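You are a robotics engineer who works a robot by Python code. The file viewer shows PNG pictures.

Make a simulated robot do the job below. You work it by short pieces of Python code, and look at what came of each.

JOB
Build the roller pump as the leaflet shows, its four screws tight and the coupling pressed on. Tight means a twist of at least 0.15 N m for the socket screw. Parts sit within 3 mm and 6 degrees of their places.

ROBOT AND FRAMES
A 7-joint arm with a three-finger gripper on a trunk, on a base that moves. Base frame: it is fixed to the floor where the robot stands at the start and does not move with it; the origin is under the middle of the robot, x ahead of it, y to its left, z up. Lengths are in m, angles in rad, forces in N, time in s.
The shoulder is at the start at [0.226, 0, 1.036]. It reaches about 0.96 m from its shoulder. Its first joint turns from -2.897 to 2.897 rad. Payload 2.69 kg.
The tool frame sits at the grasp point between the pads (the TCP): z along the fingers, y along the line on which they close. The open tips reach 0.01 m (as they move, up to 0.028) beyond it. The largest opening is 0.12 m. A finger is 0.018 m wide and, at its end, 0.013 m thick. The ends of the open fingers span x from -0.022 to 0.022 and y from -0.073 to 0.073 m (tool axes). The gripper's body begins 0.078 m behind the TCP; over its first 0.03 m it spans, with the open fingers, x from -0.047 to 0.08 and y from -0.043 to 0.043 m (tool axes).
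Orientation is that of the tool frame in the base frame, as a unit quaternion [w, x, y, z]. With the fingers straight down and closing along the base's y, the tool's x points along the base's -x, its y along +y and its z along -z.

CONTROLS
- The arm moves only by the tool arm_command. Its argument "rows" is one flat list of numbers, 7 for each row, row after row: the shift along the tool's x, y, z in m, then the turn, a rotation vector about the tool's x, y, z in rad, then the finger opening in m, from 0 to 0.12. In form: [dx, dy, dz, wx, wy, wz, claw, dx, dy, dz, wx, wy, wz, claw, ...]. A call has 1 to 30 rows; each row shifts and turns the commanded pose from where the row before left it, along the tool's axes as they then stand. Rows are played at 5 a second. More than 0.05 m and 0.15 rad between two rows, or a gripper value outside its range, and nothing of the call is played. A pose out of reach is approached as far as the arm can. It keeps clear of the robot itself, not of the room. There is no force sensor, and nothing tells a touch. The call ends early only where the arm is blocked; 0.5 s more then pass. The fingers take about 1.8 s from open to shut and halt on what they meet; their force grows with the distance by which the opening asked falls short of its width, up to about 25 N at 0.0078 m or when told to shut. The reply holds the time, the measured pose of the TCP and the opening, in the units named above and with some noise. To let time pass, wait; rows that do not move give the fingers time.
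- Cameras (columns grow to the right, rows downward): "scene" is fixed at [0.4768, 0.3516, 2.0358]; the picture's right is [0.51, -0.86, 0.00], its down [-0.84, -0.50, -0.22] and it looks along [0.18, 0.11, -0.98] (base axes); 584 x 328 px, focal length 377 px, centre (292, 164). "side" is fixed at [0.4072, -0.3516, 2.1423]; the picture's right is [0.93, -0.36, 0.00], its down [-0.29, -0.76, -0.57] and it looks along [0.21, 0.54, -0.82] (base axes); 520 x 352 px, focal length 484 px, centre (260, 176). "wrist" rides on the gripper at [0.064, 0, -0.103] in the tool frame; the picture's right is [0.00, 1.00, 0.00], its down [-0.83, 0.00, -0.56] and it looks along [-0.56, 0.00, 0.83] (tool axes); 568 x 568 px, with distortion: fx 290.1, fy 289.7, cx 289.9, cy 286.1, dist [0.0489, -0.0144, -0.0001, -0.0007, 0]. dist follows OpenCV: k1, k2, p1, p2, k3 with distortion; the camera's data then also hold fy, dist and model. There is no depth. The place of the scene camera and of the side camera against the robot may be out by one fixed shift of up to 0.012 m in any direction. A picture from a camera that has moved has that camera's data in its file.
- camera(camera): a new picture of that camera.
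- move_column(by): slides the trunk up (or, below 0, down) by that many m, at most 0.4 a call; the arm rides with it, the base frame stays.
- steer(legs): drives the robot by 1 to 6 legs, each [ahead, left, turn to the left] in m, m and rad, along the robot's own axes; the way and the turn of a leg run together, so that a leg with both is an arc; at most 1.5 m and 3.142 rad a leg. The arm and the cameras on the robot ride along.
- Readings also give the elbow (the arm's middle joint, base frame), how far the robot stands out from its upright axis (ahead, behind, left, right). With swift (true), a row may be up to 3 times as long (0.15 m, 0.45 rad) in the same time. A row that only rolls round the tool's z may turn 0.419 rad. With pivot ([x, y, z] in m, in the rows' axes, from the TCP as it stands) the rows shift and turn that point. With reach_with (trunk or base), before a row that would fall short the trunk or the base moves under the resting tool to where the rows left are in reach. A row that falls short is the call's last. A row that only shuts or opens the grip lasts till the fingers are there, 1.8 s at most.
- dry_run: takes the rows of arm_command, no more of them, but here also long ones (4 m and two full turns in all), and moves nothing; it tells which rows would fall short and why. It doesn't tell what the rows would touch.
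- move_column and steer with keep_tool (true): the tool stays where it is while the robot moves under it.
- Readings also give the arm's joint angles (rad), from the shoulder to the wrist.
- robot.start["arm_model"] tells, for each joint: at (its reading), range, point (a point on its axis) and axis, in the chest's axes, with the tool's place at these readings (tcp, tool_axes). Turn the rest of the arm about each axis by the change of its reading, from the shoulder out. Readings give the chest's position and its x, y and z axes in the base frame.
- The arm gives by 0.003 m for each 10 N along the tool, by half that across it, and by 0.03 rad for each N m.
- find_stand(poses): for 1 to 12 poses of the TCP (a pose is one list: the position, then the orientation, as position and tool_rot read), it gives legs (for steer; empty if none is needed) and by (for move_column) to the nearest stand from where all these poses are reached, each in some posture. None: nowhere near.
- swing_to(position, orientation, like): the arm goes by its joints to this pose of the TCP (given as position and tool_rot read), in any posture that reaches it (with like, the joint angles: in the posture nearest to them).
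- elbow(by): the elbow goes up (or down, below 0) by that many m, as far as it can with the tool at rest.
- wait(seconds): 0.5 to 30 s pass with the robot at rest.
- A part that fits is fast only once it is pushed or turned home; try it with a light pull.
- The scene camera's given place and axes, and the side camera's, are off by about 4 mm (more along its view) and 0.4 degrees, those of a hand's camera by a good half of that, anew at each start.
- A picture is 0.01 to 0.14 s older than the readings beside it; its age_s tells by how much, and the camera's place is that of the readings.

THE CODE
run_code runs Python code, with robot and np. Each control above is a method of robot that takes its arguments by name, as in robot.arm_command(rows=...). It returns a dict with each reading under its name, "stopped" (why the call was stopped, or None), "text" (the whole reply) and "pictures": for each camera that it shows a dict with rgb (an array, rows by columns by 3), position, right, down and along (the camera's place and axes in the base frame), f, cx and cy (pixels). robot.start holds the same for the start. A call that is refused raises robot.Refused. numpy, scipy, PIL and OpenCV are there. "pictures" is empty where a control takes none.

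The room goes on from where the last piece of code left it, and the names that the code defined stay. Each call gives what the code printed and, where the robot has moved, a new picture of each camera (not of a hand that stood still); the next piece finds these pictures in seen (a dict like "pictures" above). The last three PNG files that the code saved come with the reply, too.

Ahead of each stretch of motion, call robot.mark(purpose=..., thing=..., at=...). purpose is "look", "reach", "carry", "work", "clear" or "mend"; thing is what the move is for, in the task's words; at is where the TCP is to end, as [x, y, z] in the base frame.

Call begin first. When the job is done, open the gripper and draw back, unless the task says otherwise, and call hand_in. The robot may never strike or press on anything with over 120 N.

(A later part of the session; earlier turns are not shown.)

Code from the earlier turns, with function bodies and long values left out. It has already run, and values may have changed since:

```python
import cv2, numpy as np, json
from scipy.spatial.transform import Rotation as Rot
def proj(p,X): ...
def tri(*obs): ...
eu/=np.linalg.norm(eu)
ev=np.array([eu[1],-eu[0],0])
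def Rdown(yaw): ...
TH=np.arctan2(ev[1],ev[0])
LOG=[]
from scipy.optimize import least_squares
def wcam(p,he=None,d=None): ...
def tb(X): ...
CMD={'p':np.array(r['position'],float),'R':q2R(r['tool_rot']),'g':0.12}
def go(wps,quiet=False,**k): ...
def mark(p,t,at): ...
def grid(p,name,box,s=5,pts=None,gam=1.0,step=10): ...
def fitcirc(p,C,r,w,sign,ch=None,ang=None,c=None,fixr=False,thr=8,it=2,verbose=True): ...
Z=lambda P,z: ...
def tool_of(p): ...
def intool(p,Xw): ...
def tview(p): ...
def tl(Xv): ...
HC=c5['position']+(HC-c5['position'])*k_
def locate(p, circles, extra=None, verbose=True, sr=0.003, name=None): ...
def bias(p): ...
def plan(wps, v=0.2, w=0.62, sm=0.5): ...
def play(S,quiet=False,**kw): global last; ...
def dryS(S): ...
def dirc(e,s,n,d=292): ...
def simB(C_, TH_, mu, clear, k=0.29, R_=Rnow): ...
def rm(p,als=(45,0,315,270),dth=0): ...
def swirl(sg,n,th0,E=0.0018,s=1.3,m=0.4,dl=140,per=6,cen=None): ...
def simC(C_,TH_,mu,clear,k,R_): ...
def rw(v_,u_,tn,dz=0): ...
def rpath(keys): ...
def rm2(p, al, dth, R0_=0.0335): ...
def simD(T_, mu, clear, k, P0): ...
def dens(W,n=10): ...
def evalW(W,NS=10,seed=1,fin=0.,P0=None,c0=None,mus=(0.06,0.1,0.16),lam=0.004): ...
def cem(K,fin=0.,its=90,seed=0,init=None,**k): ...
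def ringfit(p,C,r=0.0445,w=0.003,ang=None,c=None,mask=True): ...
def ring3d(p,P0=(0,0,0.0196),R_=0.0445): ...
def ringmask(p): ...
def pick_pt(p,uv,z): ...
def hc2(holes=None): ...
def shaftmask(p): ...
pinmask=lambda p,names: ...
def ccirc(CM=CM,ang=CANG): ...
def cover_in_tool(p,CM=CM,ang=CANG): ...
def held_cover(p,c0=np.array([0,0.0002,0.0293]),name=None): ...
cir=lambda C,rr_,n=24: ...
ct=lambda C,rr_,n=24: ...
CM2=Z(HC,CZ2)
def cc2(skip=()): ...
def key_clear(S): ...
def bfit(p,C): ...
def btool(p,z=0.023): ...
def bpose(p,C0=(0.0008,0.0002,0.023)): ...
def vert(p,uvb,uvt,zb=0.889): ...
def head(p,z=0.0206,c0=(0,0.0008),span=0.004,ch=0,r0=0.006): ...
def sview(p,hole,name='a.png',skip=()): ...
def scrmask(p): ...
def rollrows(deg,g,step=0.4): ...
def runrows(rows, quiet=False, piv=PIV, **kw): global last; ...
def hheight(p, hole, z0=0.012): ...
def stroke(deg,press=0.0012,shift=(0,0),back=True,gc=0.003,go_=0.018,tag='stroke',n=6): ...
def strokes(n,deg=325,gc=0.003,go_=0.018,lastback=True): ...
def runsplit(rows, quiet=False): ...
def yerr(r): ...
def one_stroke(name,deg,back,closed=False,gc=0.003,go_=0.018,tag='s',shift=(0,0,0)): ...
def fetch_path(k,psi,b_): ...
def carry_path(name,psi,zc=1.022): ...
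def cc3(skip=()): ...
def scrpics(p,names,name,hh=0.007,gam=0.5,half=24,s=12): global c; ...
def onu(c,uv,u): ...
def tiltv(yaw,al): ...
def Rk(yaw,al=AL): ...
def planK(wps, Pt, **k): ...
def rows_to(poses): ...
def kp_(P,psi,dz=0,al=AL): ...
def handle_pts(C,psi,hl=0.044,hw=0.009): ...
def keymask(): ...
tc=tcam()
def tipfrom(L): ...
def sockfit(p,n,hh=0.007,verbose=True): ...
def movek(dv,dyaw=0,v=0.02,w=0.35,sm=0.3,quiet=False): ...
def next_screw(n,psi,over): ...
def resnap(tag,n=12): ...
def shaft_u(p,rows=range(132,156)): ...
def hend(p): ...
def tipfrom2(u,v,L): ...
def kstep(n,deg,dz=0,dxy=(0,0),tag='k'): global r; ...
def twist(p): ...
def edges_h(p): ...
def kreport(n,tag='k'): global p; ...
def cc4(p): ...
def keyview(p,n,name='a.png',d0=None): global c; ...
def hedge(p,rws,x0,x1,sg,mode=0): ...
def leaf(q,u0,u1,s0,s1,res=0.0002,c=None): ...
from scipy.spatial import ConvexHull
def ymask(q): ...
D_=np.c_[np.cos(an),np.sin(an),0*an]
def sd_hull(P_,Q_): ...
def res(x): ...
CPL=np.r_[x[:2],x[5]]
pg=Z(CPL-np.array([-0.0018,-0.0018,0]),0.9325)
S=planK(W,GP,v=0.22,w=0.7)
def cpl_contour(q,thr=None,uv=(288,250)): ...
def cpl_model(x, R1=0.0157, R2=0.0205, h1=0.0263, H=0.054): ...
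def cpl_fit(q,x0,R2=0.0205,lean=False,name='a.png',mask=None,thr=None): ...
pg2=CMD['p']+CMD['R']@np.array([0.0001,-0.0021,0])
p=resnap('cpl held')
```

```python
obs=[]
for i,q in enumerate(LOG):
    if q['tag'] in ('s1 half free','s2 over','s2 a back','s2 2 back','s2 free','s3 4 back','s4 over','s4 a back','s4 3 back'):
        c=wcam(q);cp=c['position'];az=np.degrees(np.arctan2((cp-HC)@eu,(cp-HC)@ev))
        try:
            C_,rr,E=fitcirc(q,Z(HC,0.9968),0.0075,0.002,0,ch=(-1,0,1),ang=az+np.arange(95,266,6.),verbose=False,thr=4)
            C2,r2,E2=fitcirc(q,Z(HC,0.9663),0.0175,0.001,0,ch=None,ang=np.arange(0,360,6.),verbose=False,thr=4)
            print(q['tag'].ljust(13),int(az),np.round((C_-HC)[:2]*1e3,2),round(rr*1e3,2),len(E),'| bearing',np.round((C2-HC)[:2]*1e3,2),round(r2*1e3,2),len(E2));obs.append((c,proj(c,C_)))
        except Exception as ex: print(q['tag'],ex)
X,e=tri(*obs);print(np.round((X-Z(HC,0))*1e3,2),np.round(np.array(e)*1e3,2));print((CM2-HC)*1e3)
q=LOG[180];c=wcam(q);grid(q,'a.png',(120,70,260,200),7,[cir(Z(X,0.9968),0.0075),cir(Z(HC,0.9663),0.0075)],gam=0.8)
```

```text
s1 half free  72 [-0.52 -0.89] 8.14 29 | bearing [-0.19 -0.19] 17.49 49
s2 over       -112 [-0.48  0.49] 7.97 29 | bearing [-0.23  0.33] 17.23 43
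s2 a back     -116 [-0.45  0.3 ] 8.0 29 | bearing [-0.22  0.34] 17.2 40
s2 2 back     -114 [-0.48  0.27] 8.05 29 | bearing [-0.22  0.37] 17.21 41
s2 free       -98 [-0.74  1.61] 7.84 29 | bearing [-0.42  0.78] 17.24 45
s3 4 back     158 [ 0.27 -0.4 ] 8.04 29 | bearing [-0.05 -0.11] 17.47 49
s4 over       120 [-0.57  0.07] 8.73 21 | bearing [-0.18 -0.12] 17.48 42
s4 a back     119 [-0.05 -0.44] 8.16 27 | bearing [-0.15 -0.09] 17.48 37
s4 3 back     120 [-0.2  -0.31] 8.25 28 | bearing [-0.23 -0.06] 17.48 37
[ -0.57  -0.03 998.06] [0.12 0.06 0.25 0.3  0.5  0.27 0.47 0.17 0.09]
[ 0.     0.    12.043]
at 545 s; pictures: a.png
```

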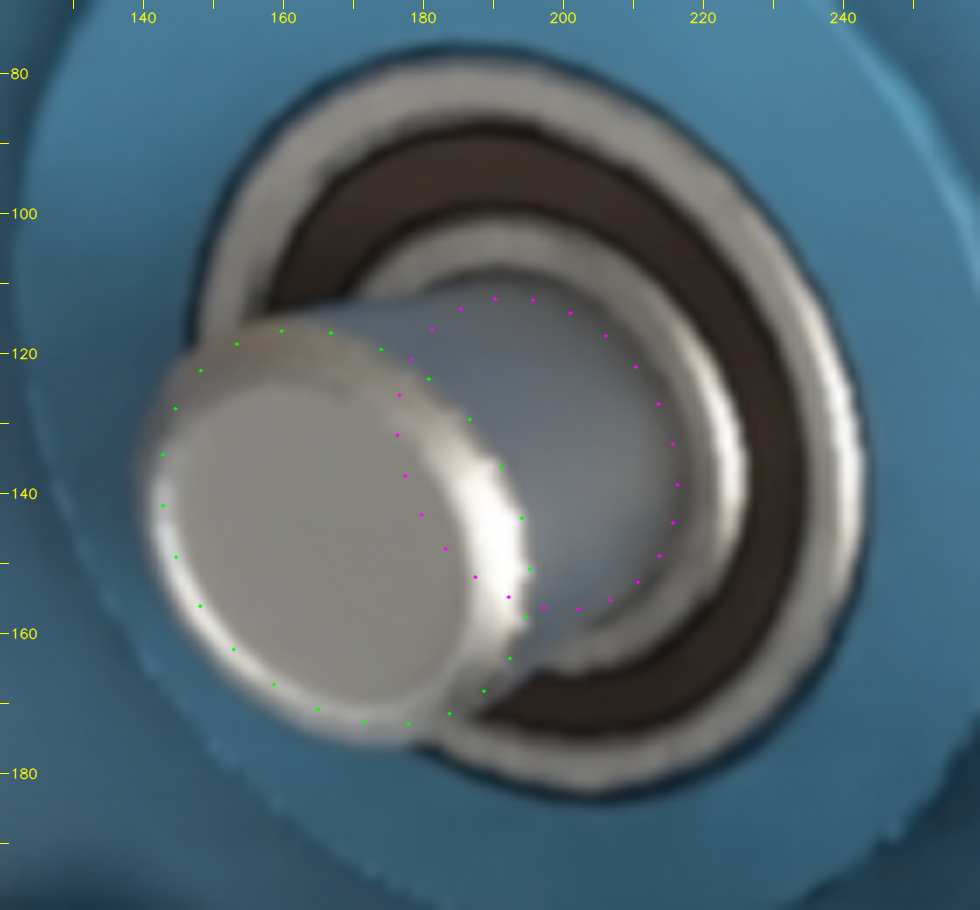

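```python
SH=np.array([HC[0]-0.0004,HC[1],0.999]);CB=np.array([0.0004,0.0005,0.0525])
ph=SH-CMD['R']@CB-np.array([-0.002,-0.0014,-0.001])+[0,0,0.006];p0=CMD['p'].copy();d=Z(ph-p0,0)
W=[(p0+[0,0,0.025],None,None,0.1),(Z(p0+0.18*d,1.015),None,None,0.2),(Z(p0+0.6*d,1.066),None,None,0.2),(Z(ph,1.068),None,None,0.15),(ph,None,None,0.05)]
S=plan(W,v=0.2);print([(round(float(np.hypot(*(s[:2]-HC[:2]))),3),round(float(s[2])-0.0525,3)) for s in S]);dryS(S)
```

```text
[(0.182, 0.884), (0.18, 0.895), (0.173, 0.917), (0.157, 0.944), (0.133, 0.971), (0.105, 0.992), (0.075, 1.006), (0.046, 1.014), (0.022, 1.014), (0.007, 1.011), (0.002, 1.008), (0.002, 1.006)]
12 every row is in reach
at 545 s; pictures: scene, wrist, side
```

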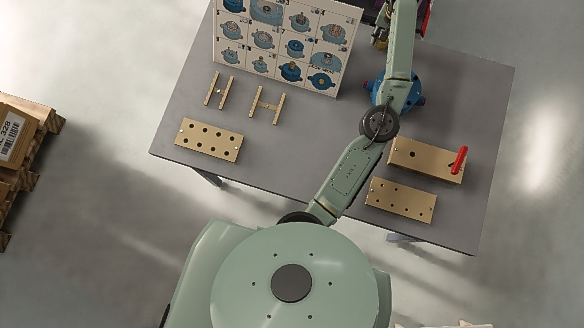

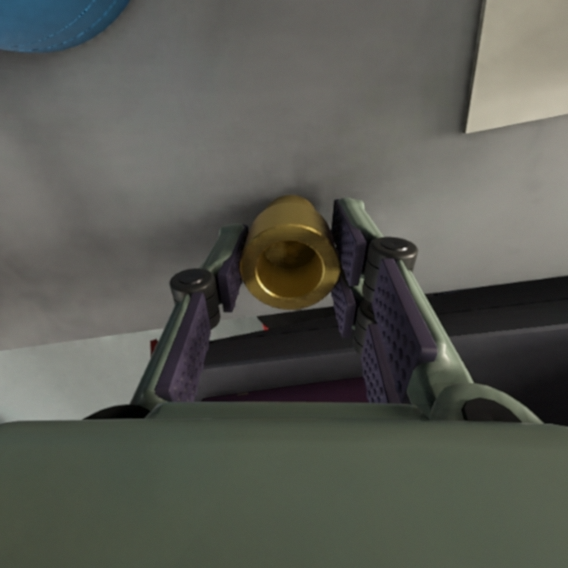

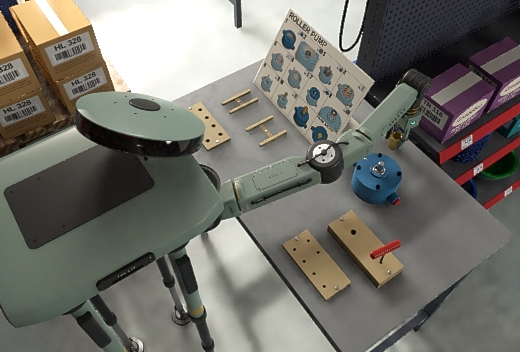

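```python
mark('carry','coupling',ph-[0,0,0.008]);r=play(S);p=resnap('cpl over')
def cplmask(): return [[(0.023*np.cos(t),0.023*np.sin(t),z) for t in np.arange(0,6.28,0.3) for z in (-0.004,0.028)]+[(0.0175*np.cos(t),0.0175*np.sin(t),0.055) for t in np.arange(0,6.28,0.3)]]
def cplview(p,name='b.png',sr=0.002):
    global c
    p['d']=np.r_[-0.002,-0.0002,0.0005,0,0,0];locate(p,cc4(p),cplmask()+scrmask(p),sr=sr,name=name)
    hs=[sockfit(p,n) for n in ('nR','nL')];t_,R_=tool_of(p);c=wcam(p)
    print('bias',np.round(bias(p)*1e3,2),'rot err',np.round(Rot.from_matrix(R_@CMD['R'].T).as_rotvec()*1e3,1),'shaft top in tool',np.round(intool(p,SH)*1e3,2))
cplview(p)
x=cpl_fit(p,[0.0,0.0003,-0.001],0.0205,lean=True,mask=lambda E:(E[:,1]<215)|(E[:,1]>285),thr=5)
```

```text
t 547.7 stop None tb [0.4039 0.3561 1.0576] err mm [-0.6  0.  -0.9] rot [ 0.002   0.0001 -0.0022] yaw -10.0 grip 0.0414 q [1.0, 1.929, -1.304, 1.319, -1.271, 1.904, -2.543] trunk 0.004
moved since reply [-1.  -1.1  0.4] [-2.8  1.7  6.7]
locate d mm/mrad [-0.74 -2.05 -0.05 18.21 -0.45  0.  ] n 95 in 82 mad 0.124 dr [-0.01  0.01]
nR head off hole [ 0.36 -0.06] r 6.31 31 20
nL head off hole [-0.02 -0.5 ] r 6.3 31 20
bias [-2.35 -3.16 -0.56] rot err [17.4  1.3  4.6] shaft top in tool [-0.07  1.21 58.97]
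coupling top in tool [ 131.83   32.69 -139.73  492.16 -131.63] mad 48.69 1927
at 548 s; pictures: scene, wrist, side, b.png, a.png
```

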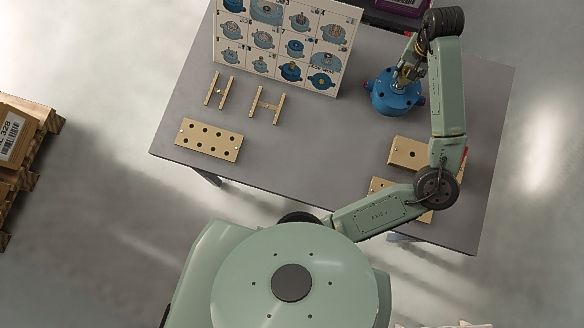

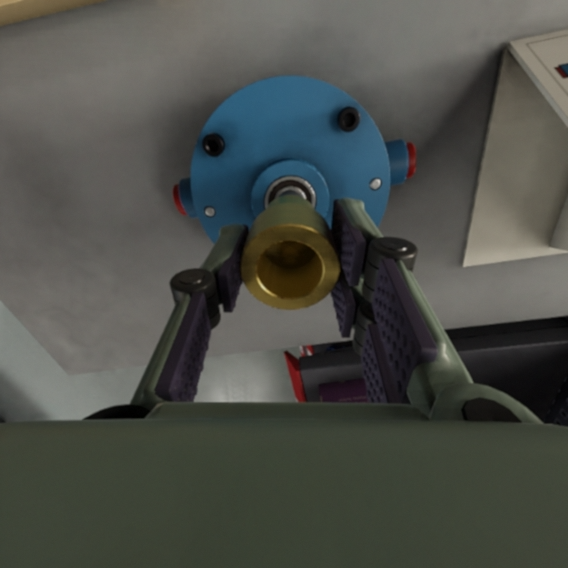

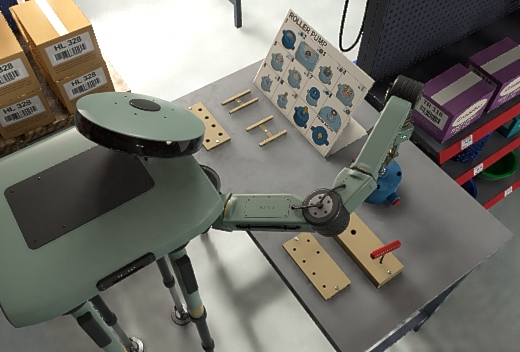

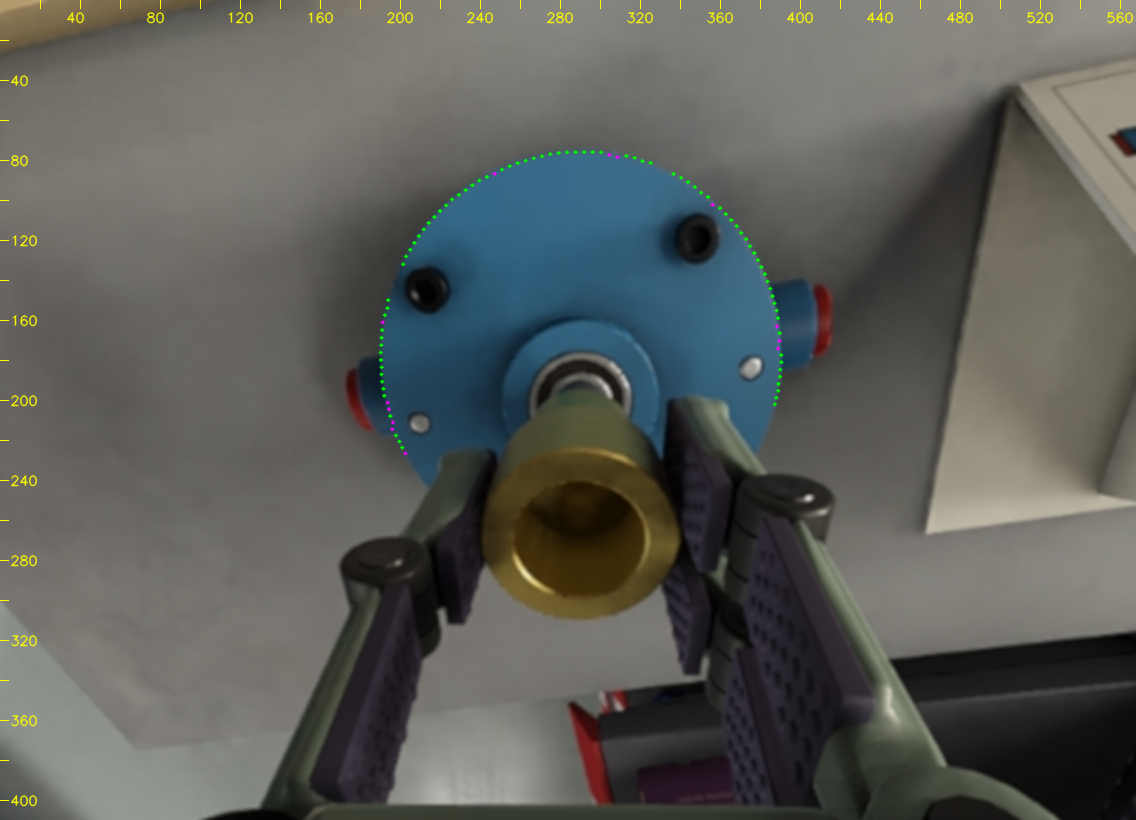

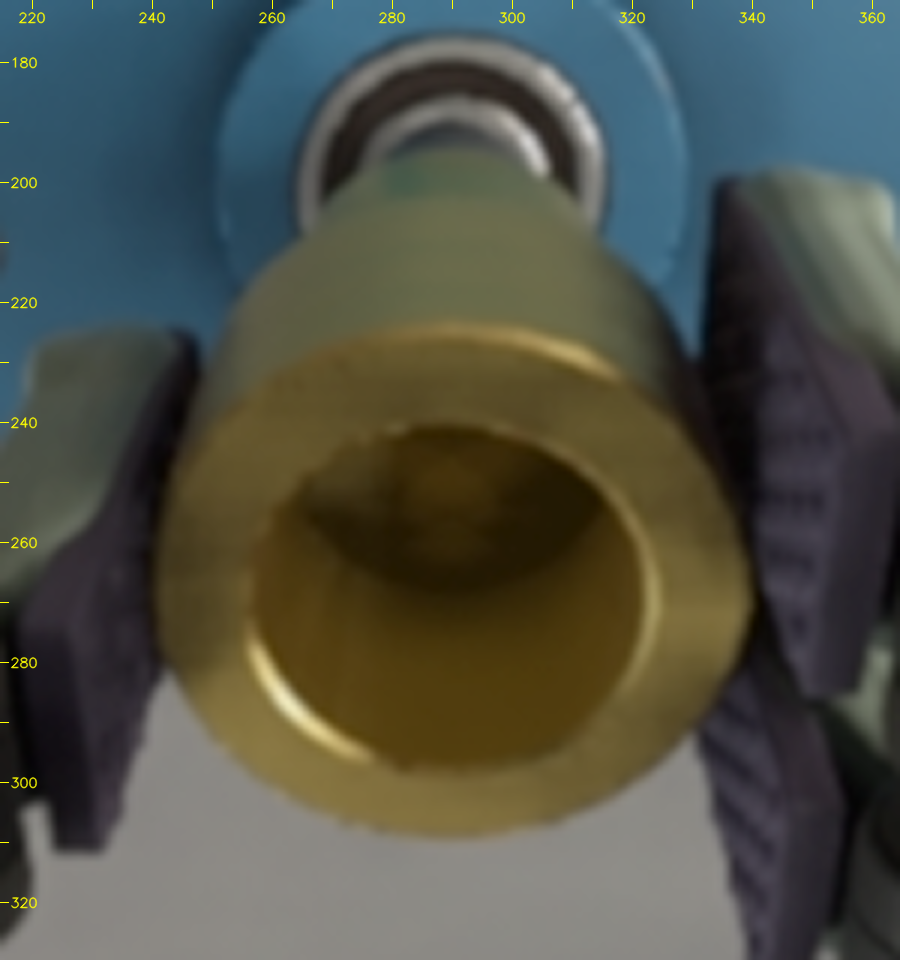

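```python
def cplview(p,name='b.png',sr=0.0005):
    global c
    p['d']=np.r_[-0.001,0.0002,0.0005,0,0,0];cp=wcam(p)['position'];az=np.degrees(np.arctan2((cp-CM2)@eu,(cp-CM2)@ev))
    cs=[(CM2,0.0697,0.003,0,(-1,0,1),az+np.arange(-120,121,2.)),(Z(HC,0.9663),0.0175,0.0015,1,(-1,0,1),az+np.arange(-90,91,3.))]
    locate(p,cs,cplmask()+scrmask(p),sr=sr,name=name)
    hs=[sockfit(p,n) for n in ('nR','nL')];t_,R_=tool_of(p);c=wcam(p)
    print('bias',np.round(bias(p)*1e3,2),'rot err',np.round(Rot.from_matrix(R_@CMD['R'].T).as_rotvec()*1e3,1),'shaft top in tool',np.round(intool(p,SH)*1e3,2))
cplview(p)
def cpl_rim(p,z0=-0.0012):
    tv=tview(p);C_,rr,E=fitcirc(tv,Rdown(TH)@np.array([0.0004,0.0002,z0]),0.0205,0.0015,0,ch=(1,1,-2),ang=np.arange(-62,63,3.),verbose=False,fixr=True,thr=4)
    C2,r2,E2=fitcirc(tv,Rdown(TH)@np.array([0.0004,0.0002,z0]),0.0135,0.0015,0,ch=None,ang=np.arange(0,360,5.),verbose=False,thr=4)
    print('rim',np.round(tl(C_)*1e3,2),len(E),'bore',np.round(tl(C2)*1e3,2),round(r2*1e3,2),len(E2))
for q in LOG[-2:]: cpl_rim(q)
lo,hi=cpl_model([0.0005,0.0002,-0.0015,0,0]);grid(p,'a.png',(255,170,325,230),14,[lo[ConvexHull(lo).vertices],hi[ConvexHull(hi).vertices],cir(Z(HC,0.9663),0.0175,48),cir(Z(HC,0.9663),0.008)],gam=0.8)
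```

```text
locate d mm/mrad [-0.67  0.22  0.19  0.06 -0.02  0.  ] n 148 in 141 mad 0.077 dr [-0.    0.54]
nR head off hole [0.58 0.17] r 6.33 31 20
nL head off hole [-0.01 -0.1 ] r 6.31 31 20
bias [-2.28 -0.89 -0.33] rot err [-0.8  1.7  4.5] shaft top in tool [ 0.05  0.02 59.17]
rim [ 0.59  0.17 -1.2 ] 42 bore [ 0.63  0.25 -1.2 ] 13.71 60
rim [ 0.49  0.15 -1.2 ] 42 bore [ 0.57  0.19 -1.2 ] 13.72 58
at 548 s; pictures: b.png, a.png
```

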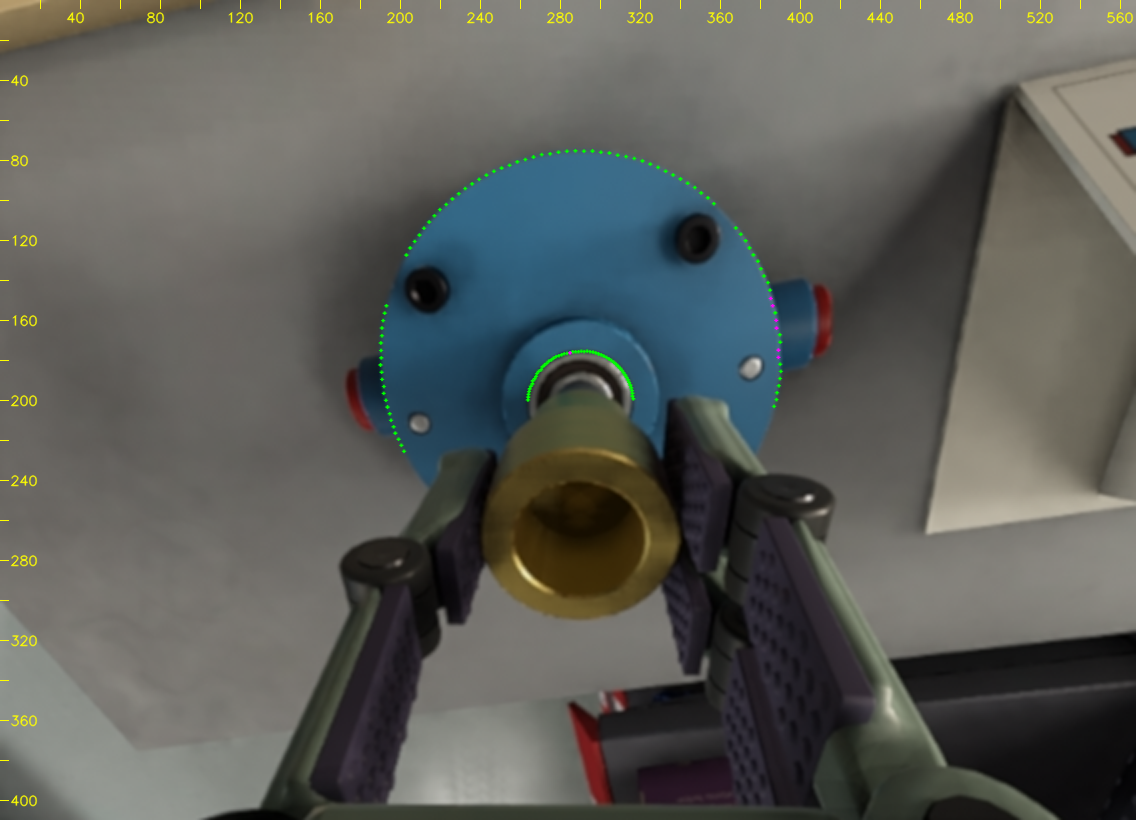

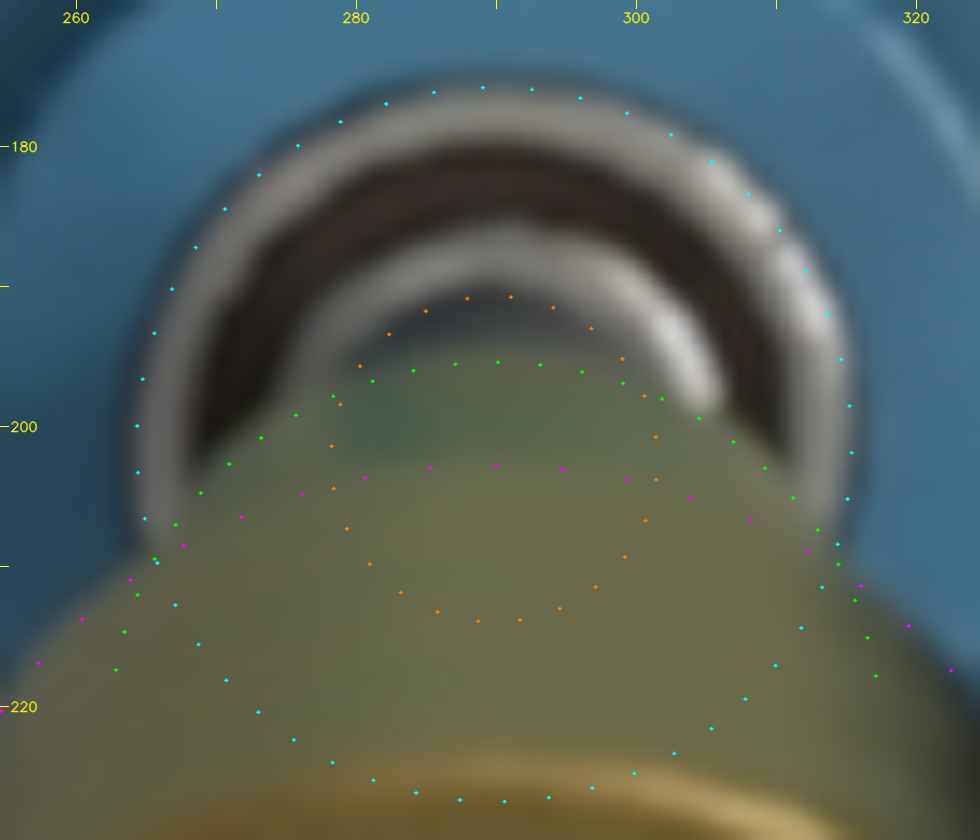

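```python
e=CMD['R']@np.array([-0.0006,-0.00025,0]);p0=CMD['p']+Z(e,0)
mark('work','coupling (press onto the shaft)',Z(p0,1.03))
r=go([(p0-[0,0,0.002],None,None,0.02),(p0-[0,0,0.014],None,None,0.02)],sm=0.3);p=resnap('cpl on');cplview(p);cpl_rim(p)
def cplstate(p):
    print('bottom under shaft top mm',round((0.0528-intool(p,SH)[2])*1e3,1))
cplstate(p)
```

```text
t 549.1 stop None tb [0.4047 0.3541 1.0441] err mm [-0.  -1.6 -0.4] rot [ 0.      0.     -0.0022] yaw -10.0 grip 0.0414 q [1.009, 1.909, -1.312, 1.344, -1.283, 1.885, -2.534] trunk 0.004
moved since reply [-0.9 -0.1  0.2] [-0.6  1.2  6.8]
locate d mm/mrad [-0.97  0.83  0.72  0.06 -0.02 -0.  ] n 139 in 130 mad 0.064 dr [-0.    0.57]
nR head off hole [0.56 0.22] r 6.32 31 20
nL head off hole [-0.01 -0.2 ] r 6.3 31 20
bias [-1.94 -0.83  0.54] rot err [-0.5  1.2  4.6] shaft top in tool [ 1.04  0.21 46.04]
rim [ 0.28  0.13 -1.2 ] 42 bore [-0.08  0.28 -1.2 ] 13.64 58
bottom under shaft top mm 6.8
at 549 s; pictures: scene, wrist, side, b.png
```

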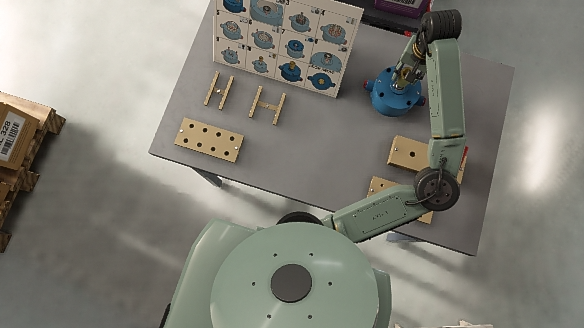

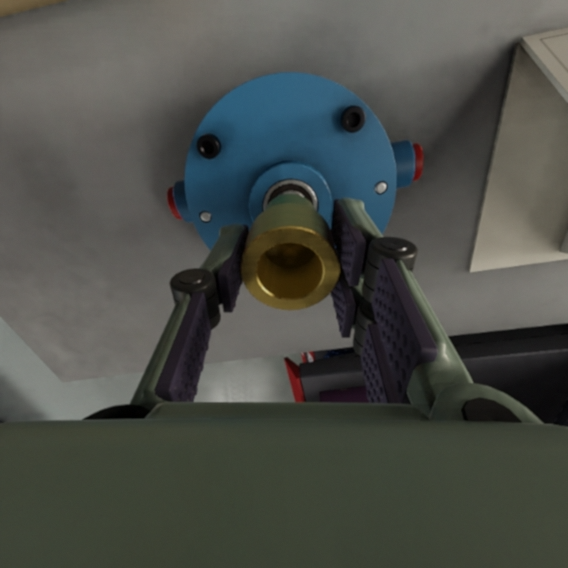

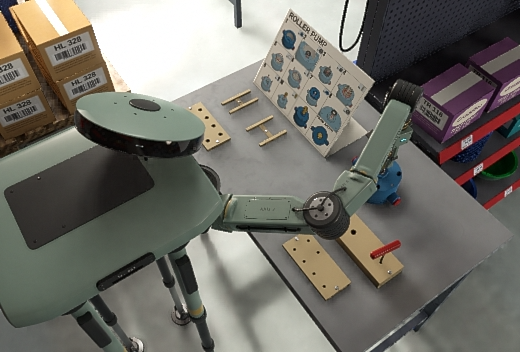

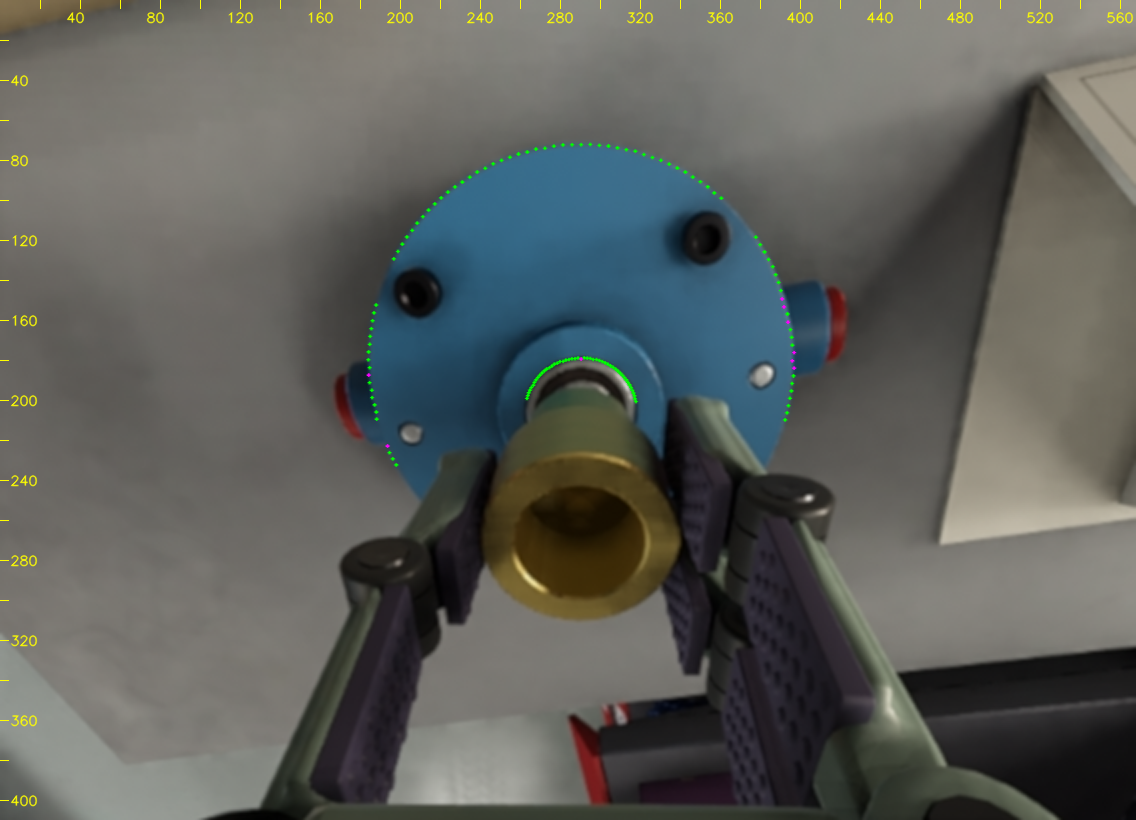

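```python
e=CMD['R']@np.array([0.0009,0.0,0]);p0=CMD['p']+Z(e,0)
r=go([(p0-[0,0,0.001],None,None,0.01),(p0-[0,0,0.012],None,None,0.015)],sm=0.3);p=resnap('cpl push1');cplview(p);cpl_rim(p);cplstate(p)
lo,hi=cpl_model([0.0005,0.0002,-0.0015,0,0]);grid(p,'a.png',(215,160,365,330),6,[lo[ConvexHull(lo).vertices],hi[ConvexHull(hi).vertices]],gam=0.8)
```

```text
t 550.4 stop None tb [0.4034 0.3544 1.0369] err mm [-0.4 -1.5  4.4] rot [ 0.0001 -0.002   0.0018] yaw -10.0 grip 0.0414 q [1.018, 1.897, -1.316, 1.37, -1.29, 1.869, -2.525] trunk 0.004
moved since reply [-1.7  0.6 -0.5] [ 0.5 -0.7  4. ]
locate d mm/mrad [-0.19 -0.04  0.57  0.14  0.01  0.  ] n 135 in 126 mad 0.063 dr [-0.    0.56]
nR head off hole [0.59 0.21] r 6.36 31 20
nL head off hole [ 0.01 -0.22] r 6.32 31 20
bias [-2.36 -0.96  4.44] rot err [ 0.7 -2.7  5.8] shaft top in tool [-0.13  0.27 37.95]
rim [ 0.51  0.09 -1.2 ] 41 bore [ 0.75  0.2  -1.2 ] 13.79 63
bottom under shaft top mm 14.9
at 550 s; pictures: scene, wrist, side, b.png, a.png
```

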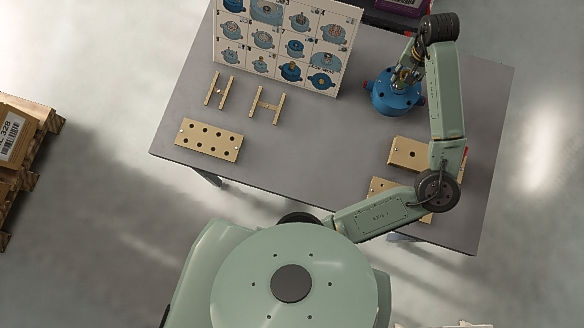

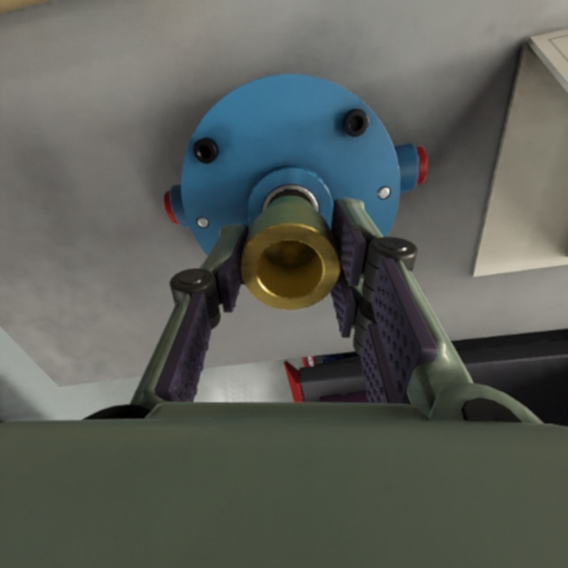

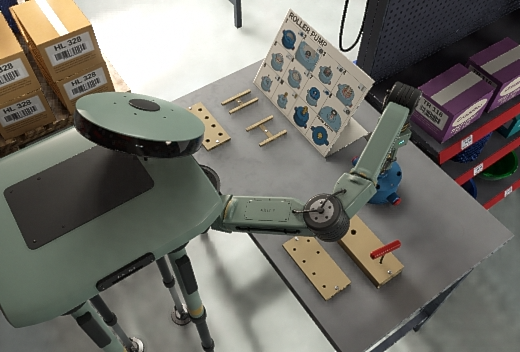

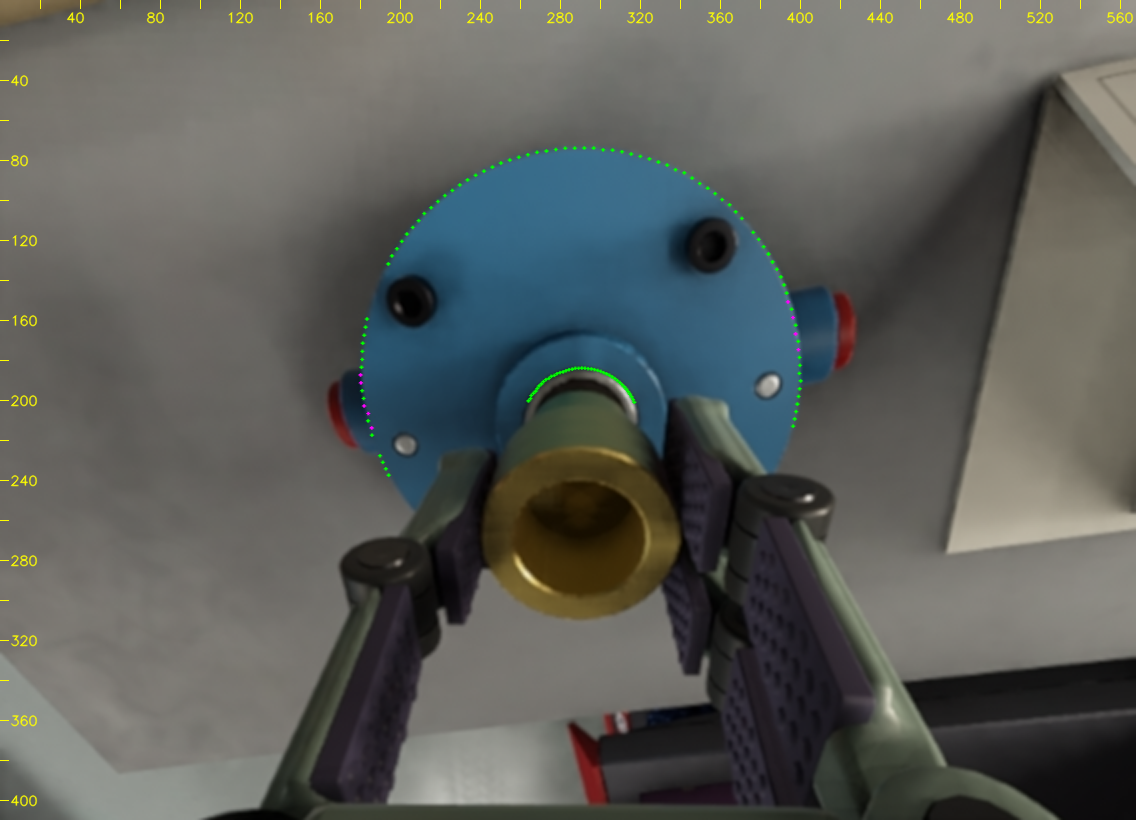

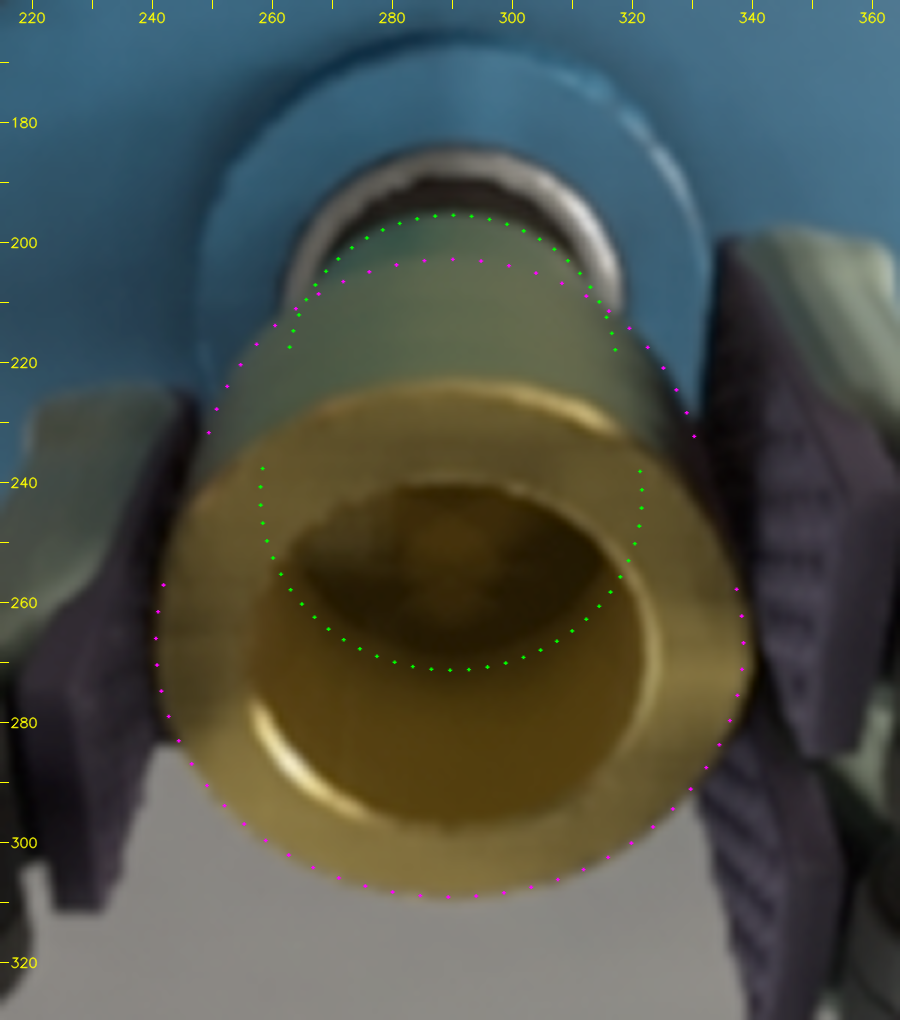

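```python
e=CMD['R']@np.array([-0.0003,0.0,0]);p0=CMD['p']+Z(e,0)
r=go([(p0-[0,0,0.008],None,None,0.012)],sm=0.3);p=resnap('cpl push2');cplview(p);cpl_rim(p);cplstate(p)
lo,hi=cpl_model([0.0005,0.0002,-0.0015,0,0]);grid(p,'a.png',(215,160,365,330),6,[lo[ConvexHull(lo).vertices],hi[ConvexHull(hi).vertices]],gam=0.8)
```

```text
t 551.8 stop None tb [0.4031 0.3555 1.0295] err mm [-1.3 -0.5  5. ] rot [ 0.0021 -0.0019  0.0018] yaw -10.0 grip 0.0414 q [1.023, 1.887, -1.321, 1.384, -1.295, 1.861, -2.52] trunk 0.004
moved since reply [-0.9 -0.4 -0.3] [-1.4 -2.2  4.1]
locate d mm/mrad [-0.85  0.03  0.98  0.06  0.01  0.  ] n 117 in 106 mad 0.051 dr [-0.    0.58]
nR head off hole [0.51 0.16] r 6.36 31 20
nL head off hole [-0.04 -0.18] r 6.35 31 20
bias [-3.08 -0.89  5.64] rot err [ 0.7 -4.1  5.9] shaft top in tool [-0.52  0.16 31.15]
rim [ 0.48  0.24 -1.2 ] 42 bore [ 0.96  0.42 -1.2 ] 13.82 57
bottom under shaft top mm 21.7
at 552 s; pictures: scene, wrist, side, b.png, a.png
```

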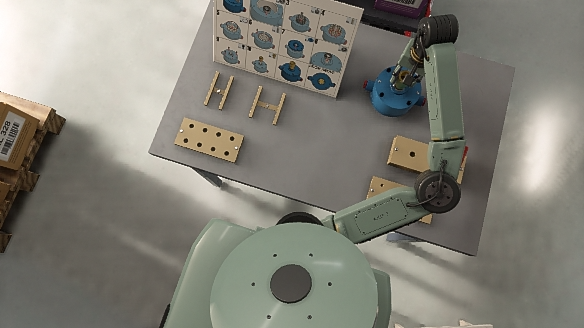

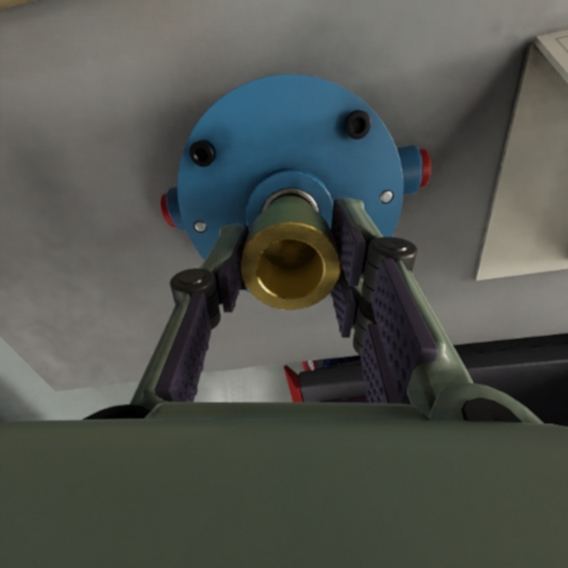

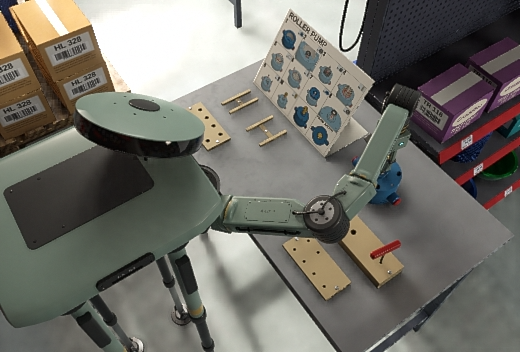

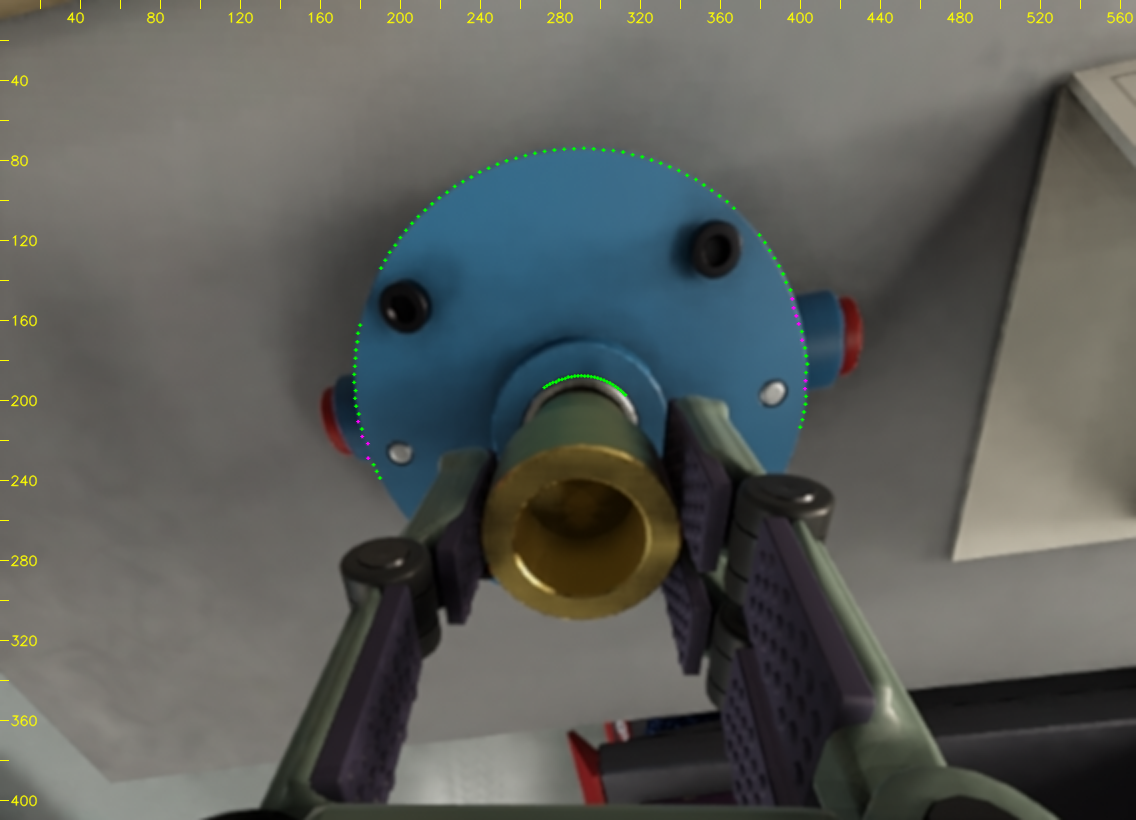

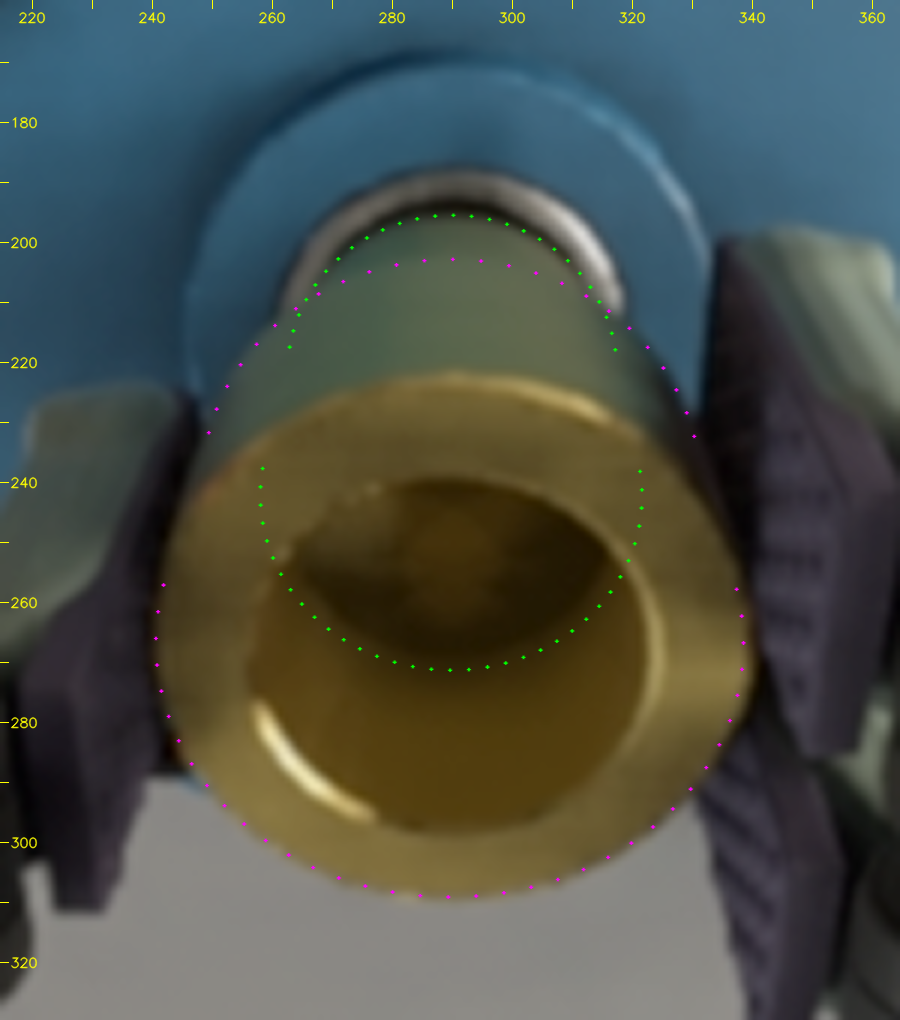

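```python
e=CMD['R']@np.array([-0.0006,0.0,0]);p0=CMD['p']+Z(e,0)
r=go([(p0-[0,0,0.006],None,None,0.012)],sm=0.3);p=resnap('cpl push3');cplview(p);cpl_rim(p);cplstate(p)
lo,hi=cpl_model([0.0005,0.0002,-0.0015,0,0]);grid(p,'a.png',(215,160,365,330),6,[lo[ConvexHull(lo).vertices],hi[ConvexHull(hi).vertices]],gam=0.8)
```

```text
t 552.9 stop None tb [0.4033 0.3552 1.0275] err mm [-1.6 -0.8  9. ] rot [ 0.0001 -0.002   0.0018] yaw -10.0 grip 0.0414 q [1.023, 1.883, -1.325, 1.384, -1.297, 1.857, -2.522] trunk 0.004
moved since reply [-1.1 -0.4 -0.9] [0.1 0.9 4.6]
locate d mm/mrad [-0.56  0.3   0.95  0.02  0.    0.  ] n 99 in 90 mad 0.058 dr [-0.    0.59]
nR head off hole [0.6  0.22] r 6.38 31 20
nL head off hole [-0.02 -0.14] r 6.36 31 20
bias [-3.3  -0.87  9.02] rot err [ 0.2 -1.1  6.4] shaft top in tool [-0.24  0.14 28.52]
rim [ 0.38  0.28 -1.2 ] 41 bore [ 0.81  0.43 -1.2 ] 13.82 58
bottom under shaft top mm 24.3
at 553 s; pictures: scene, wrist, side, b.png, a.png
```

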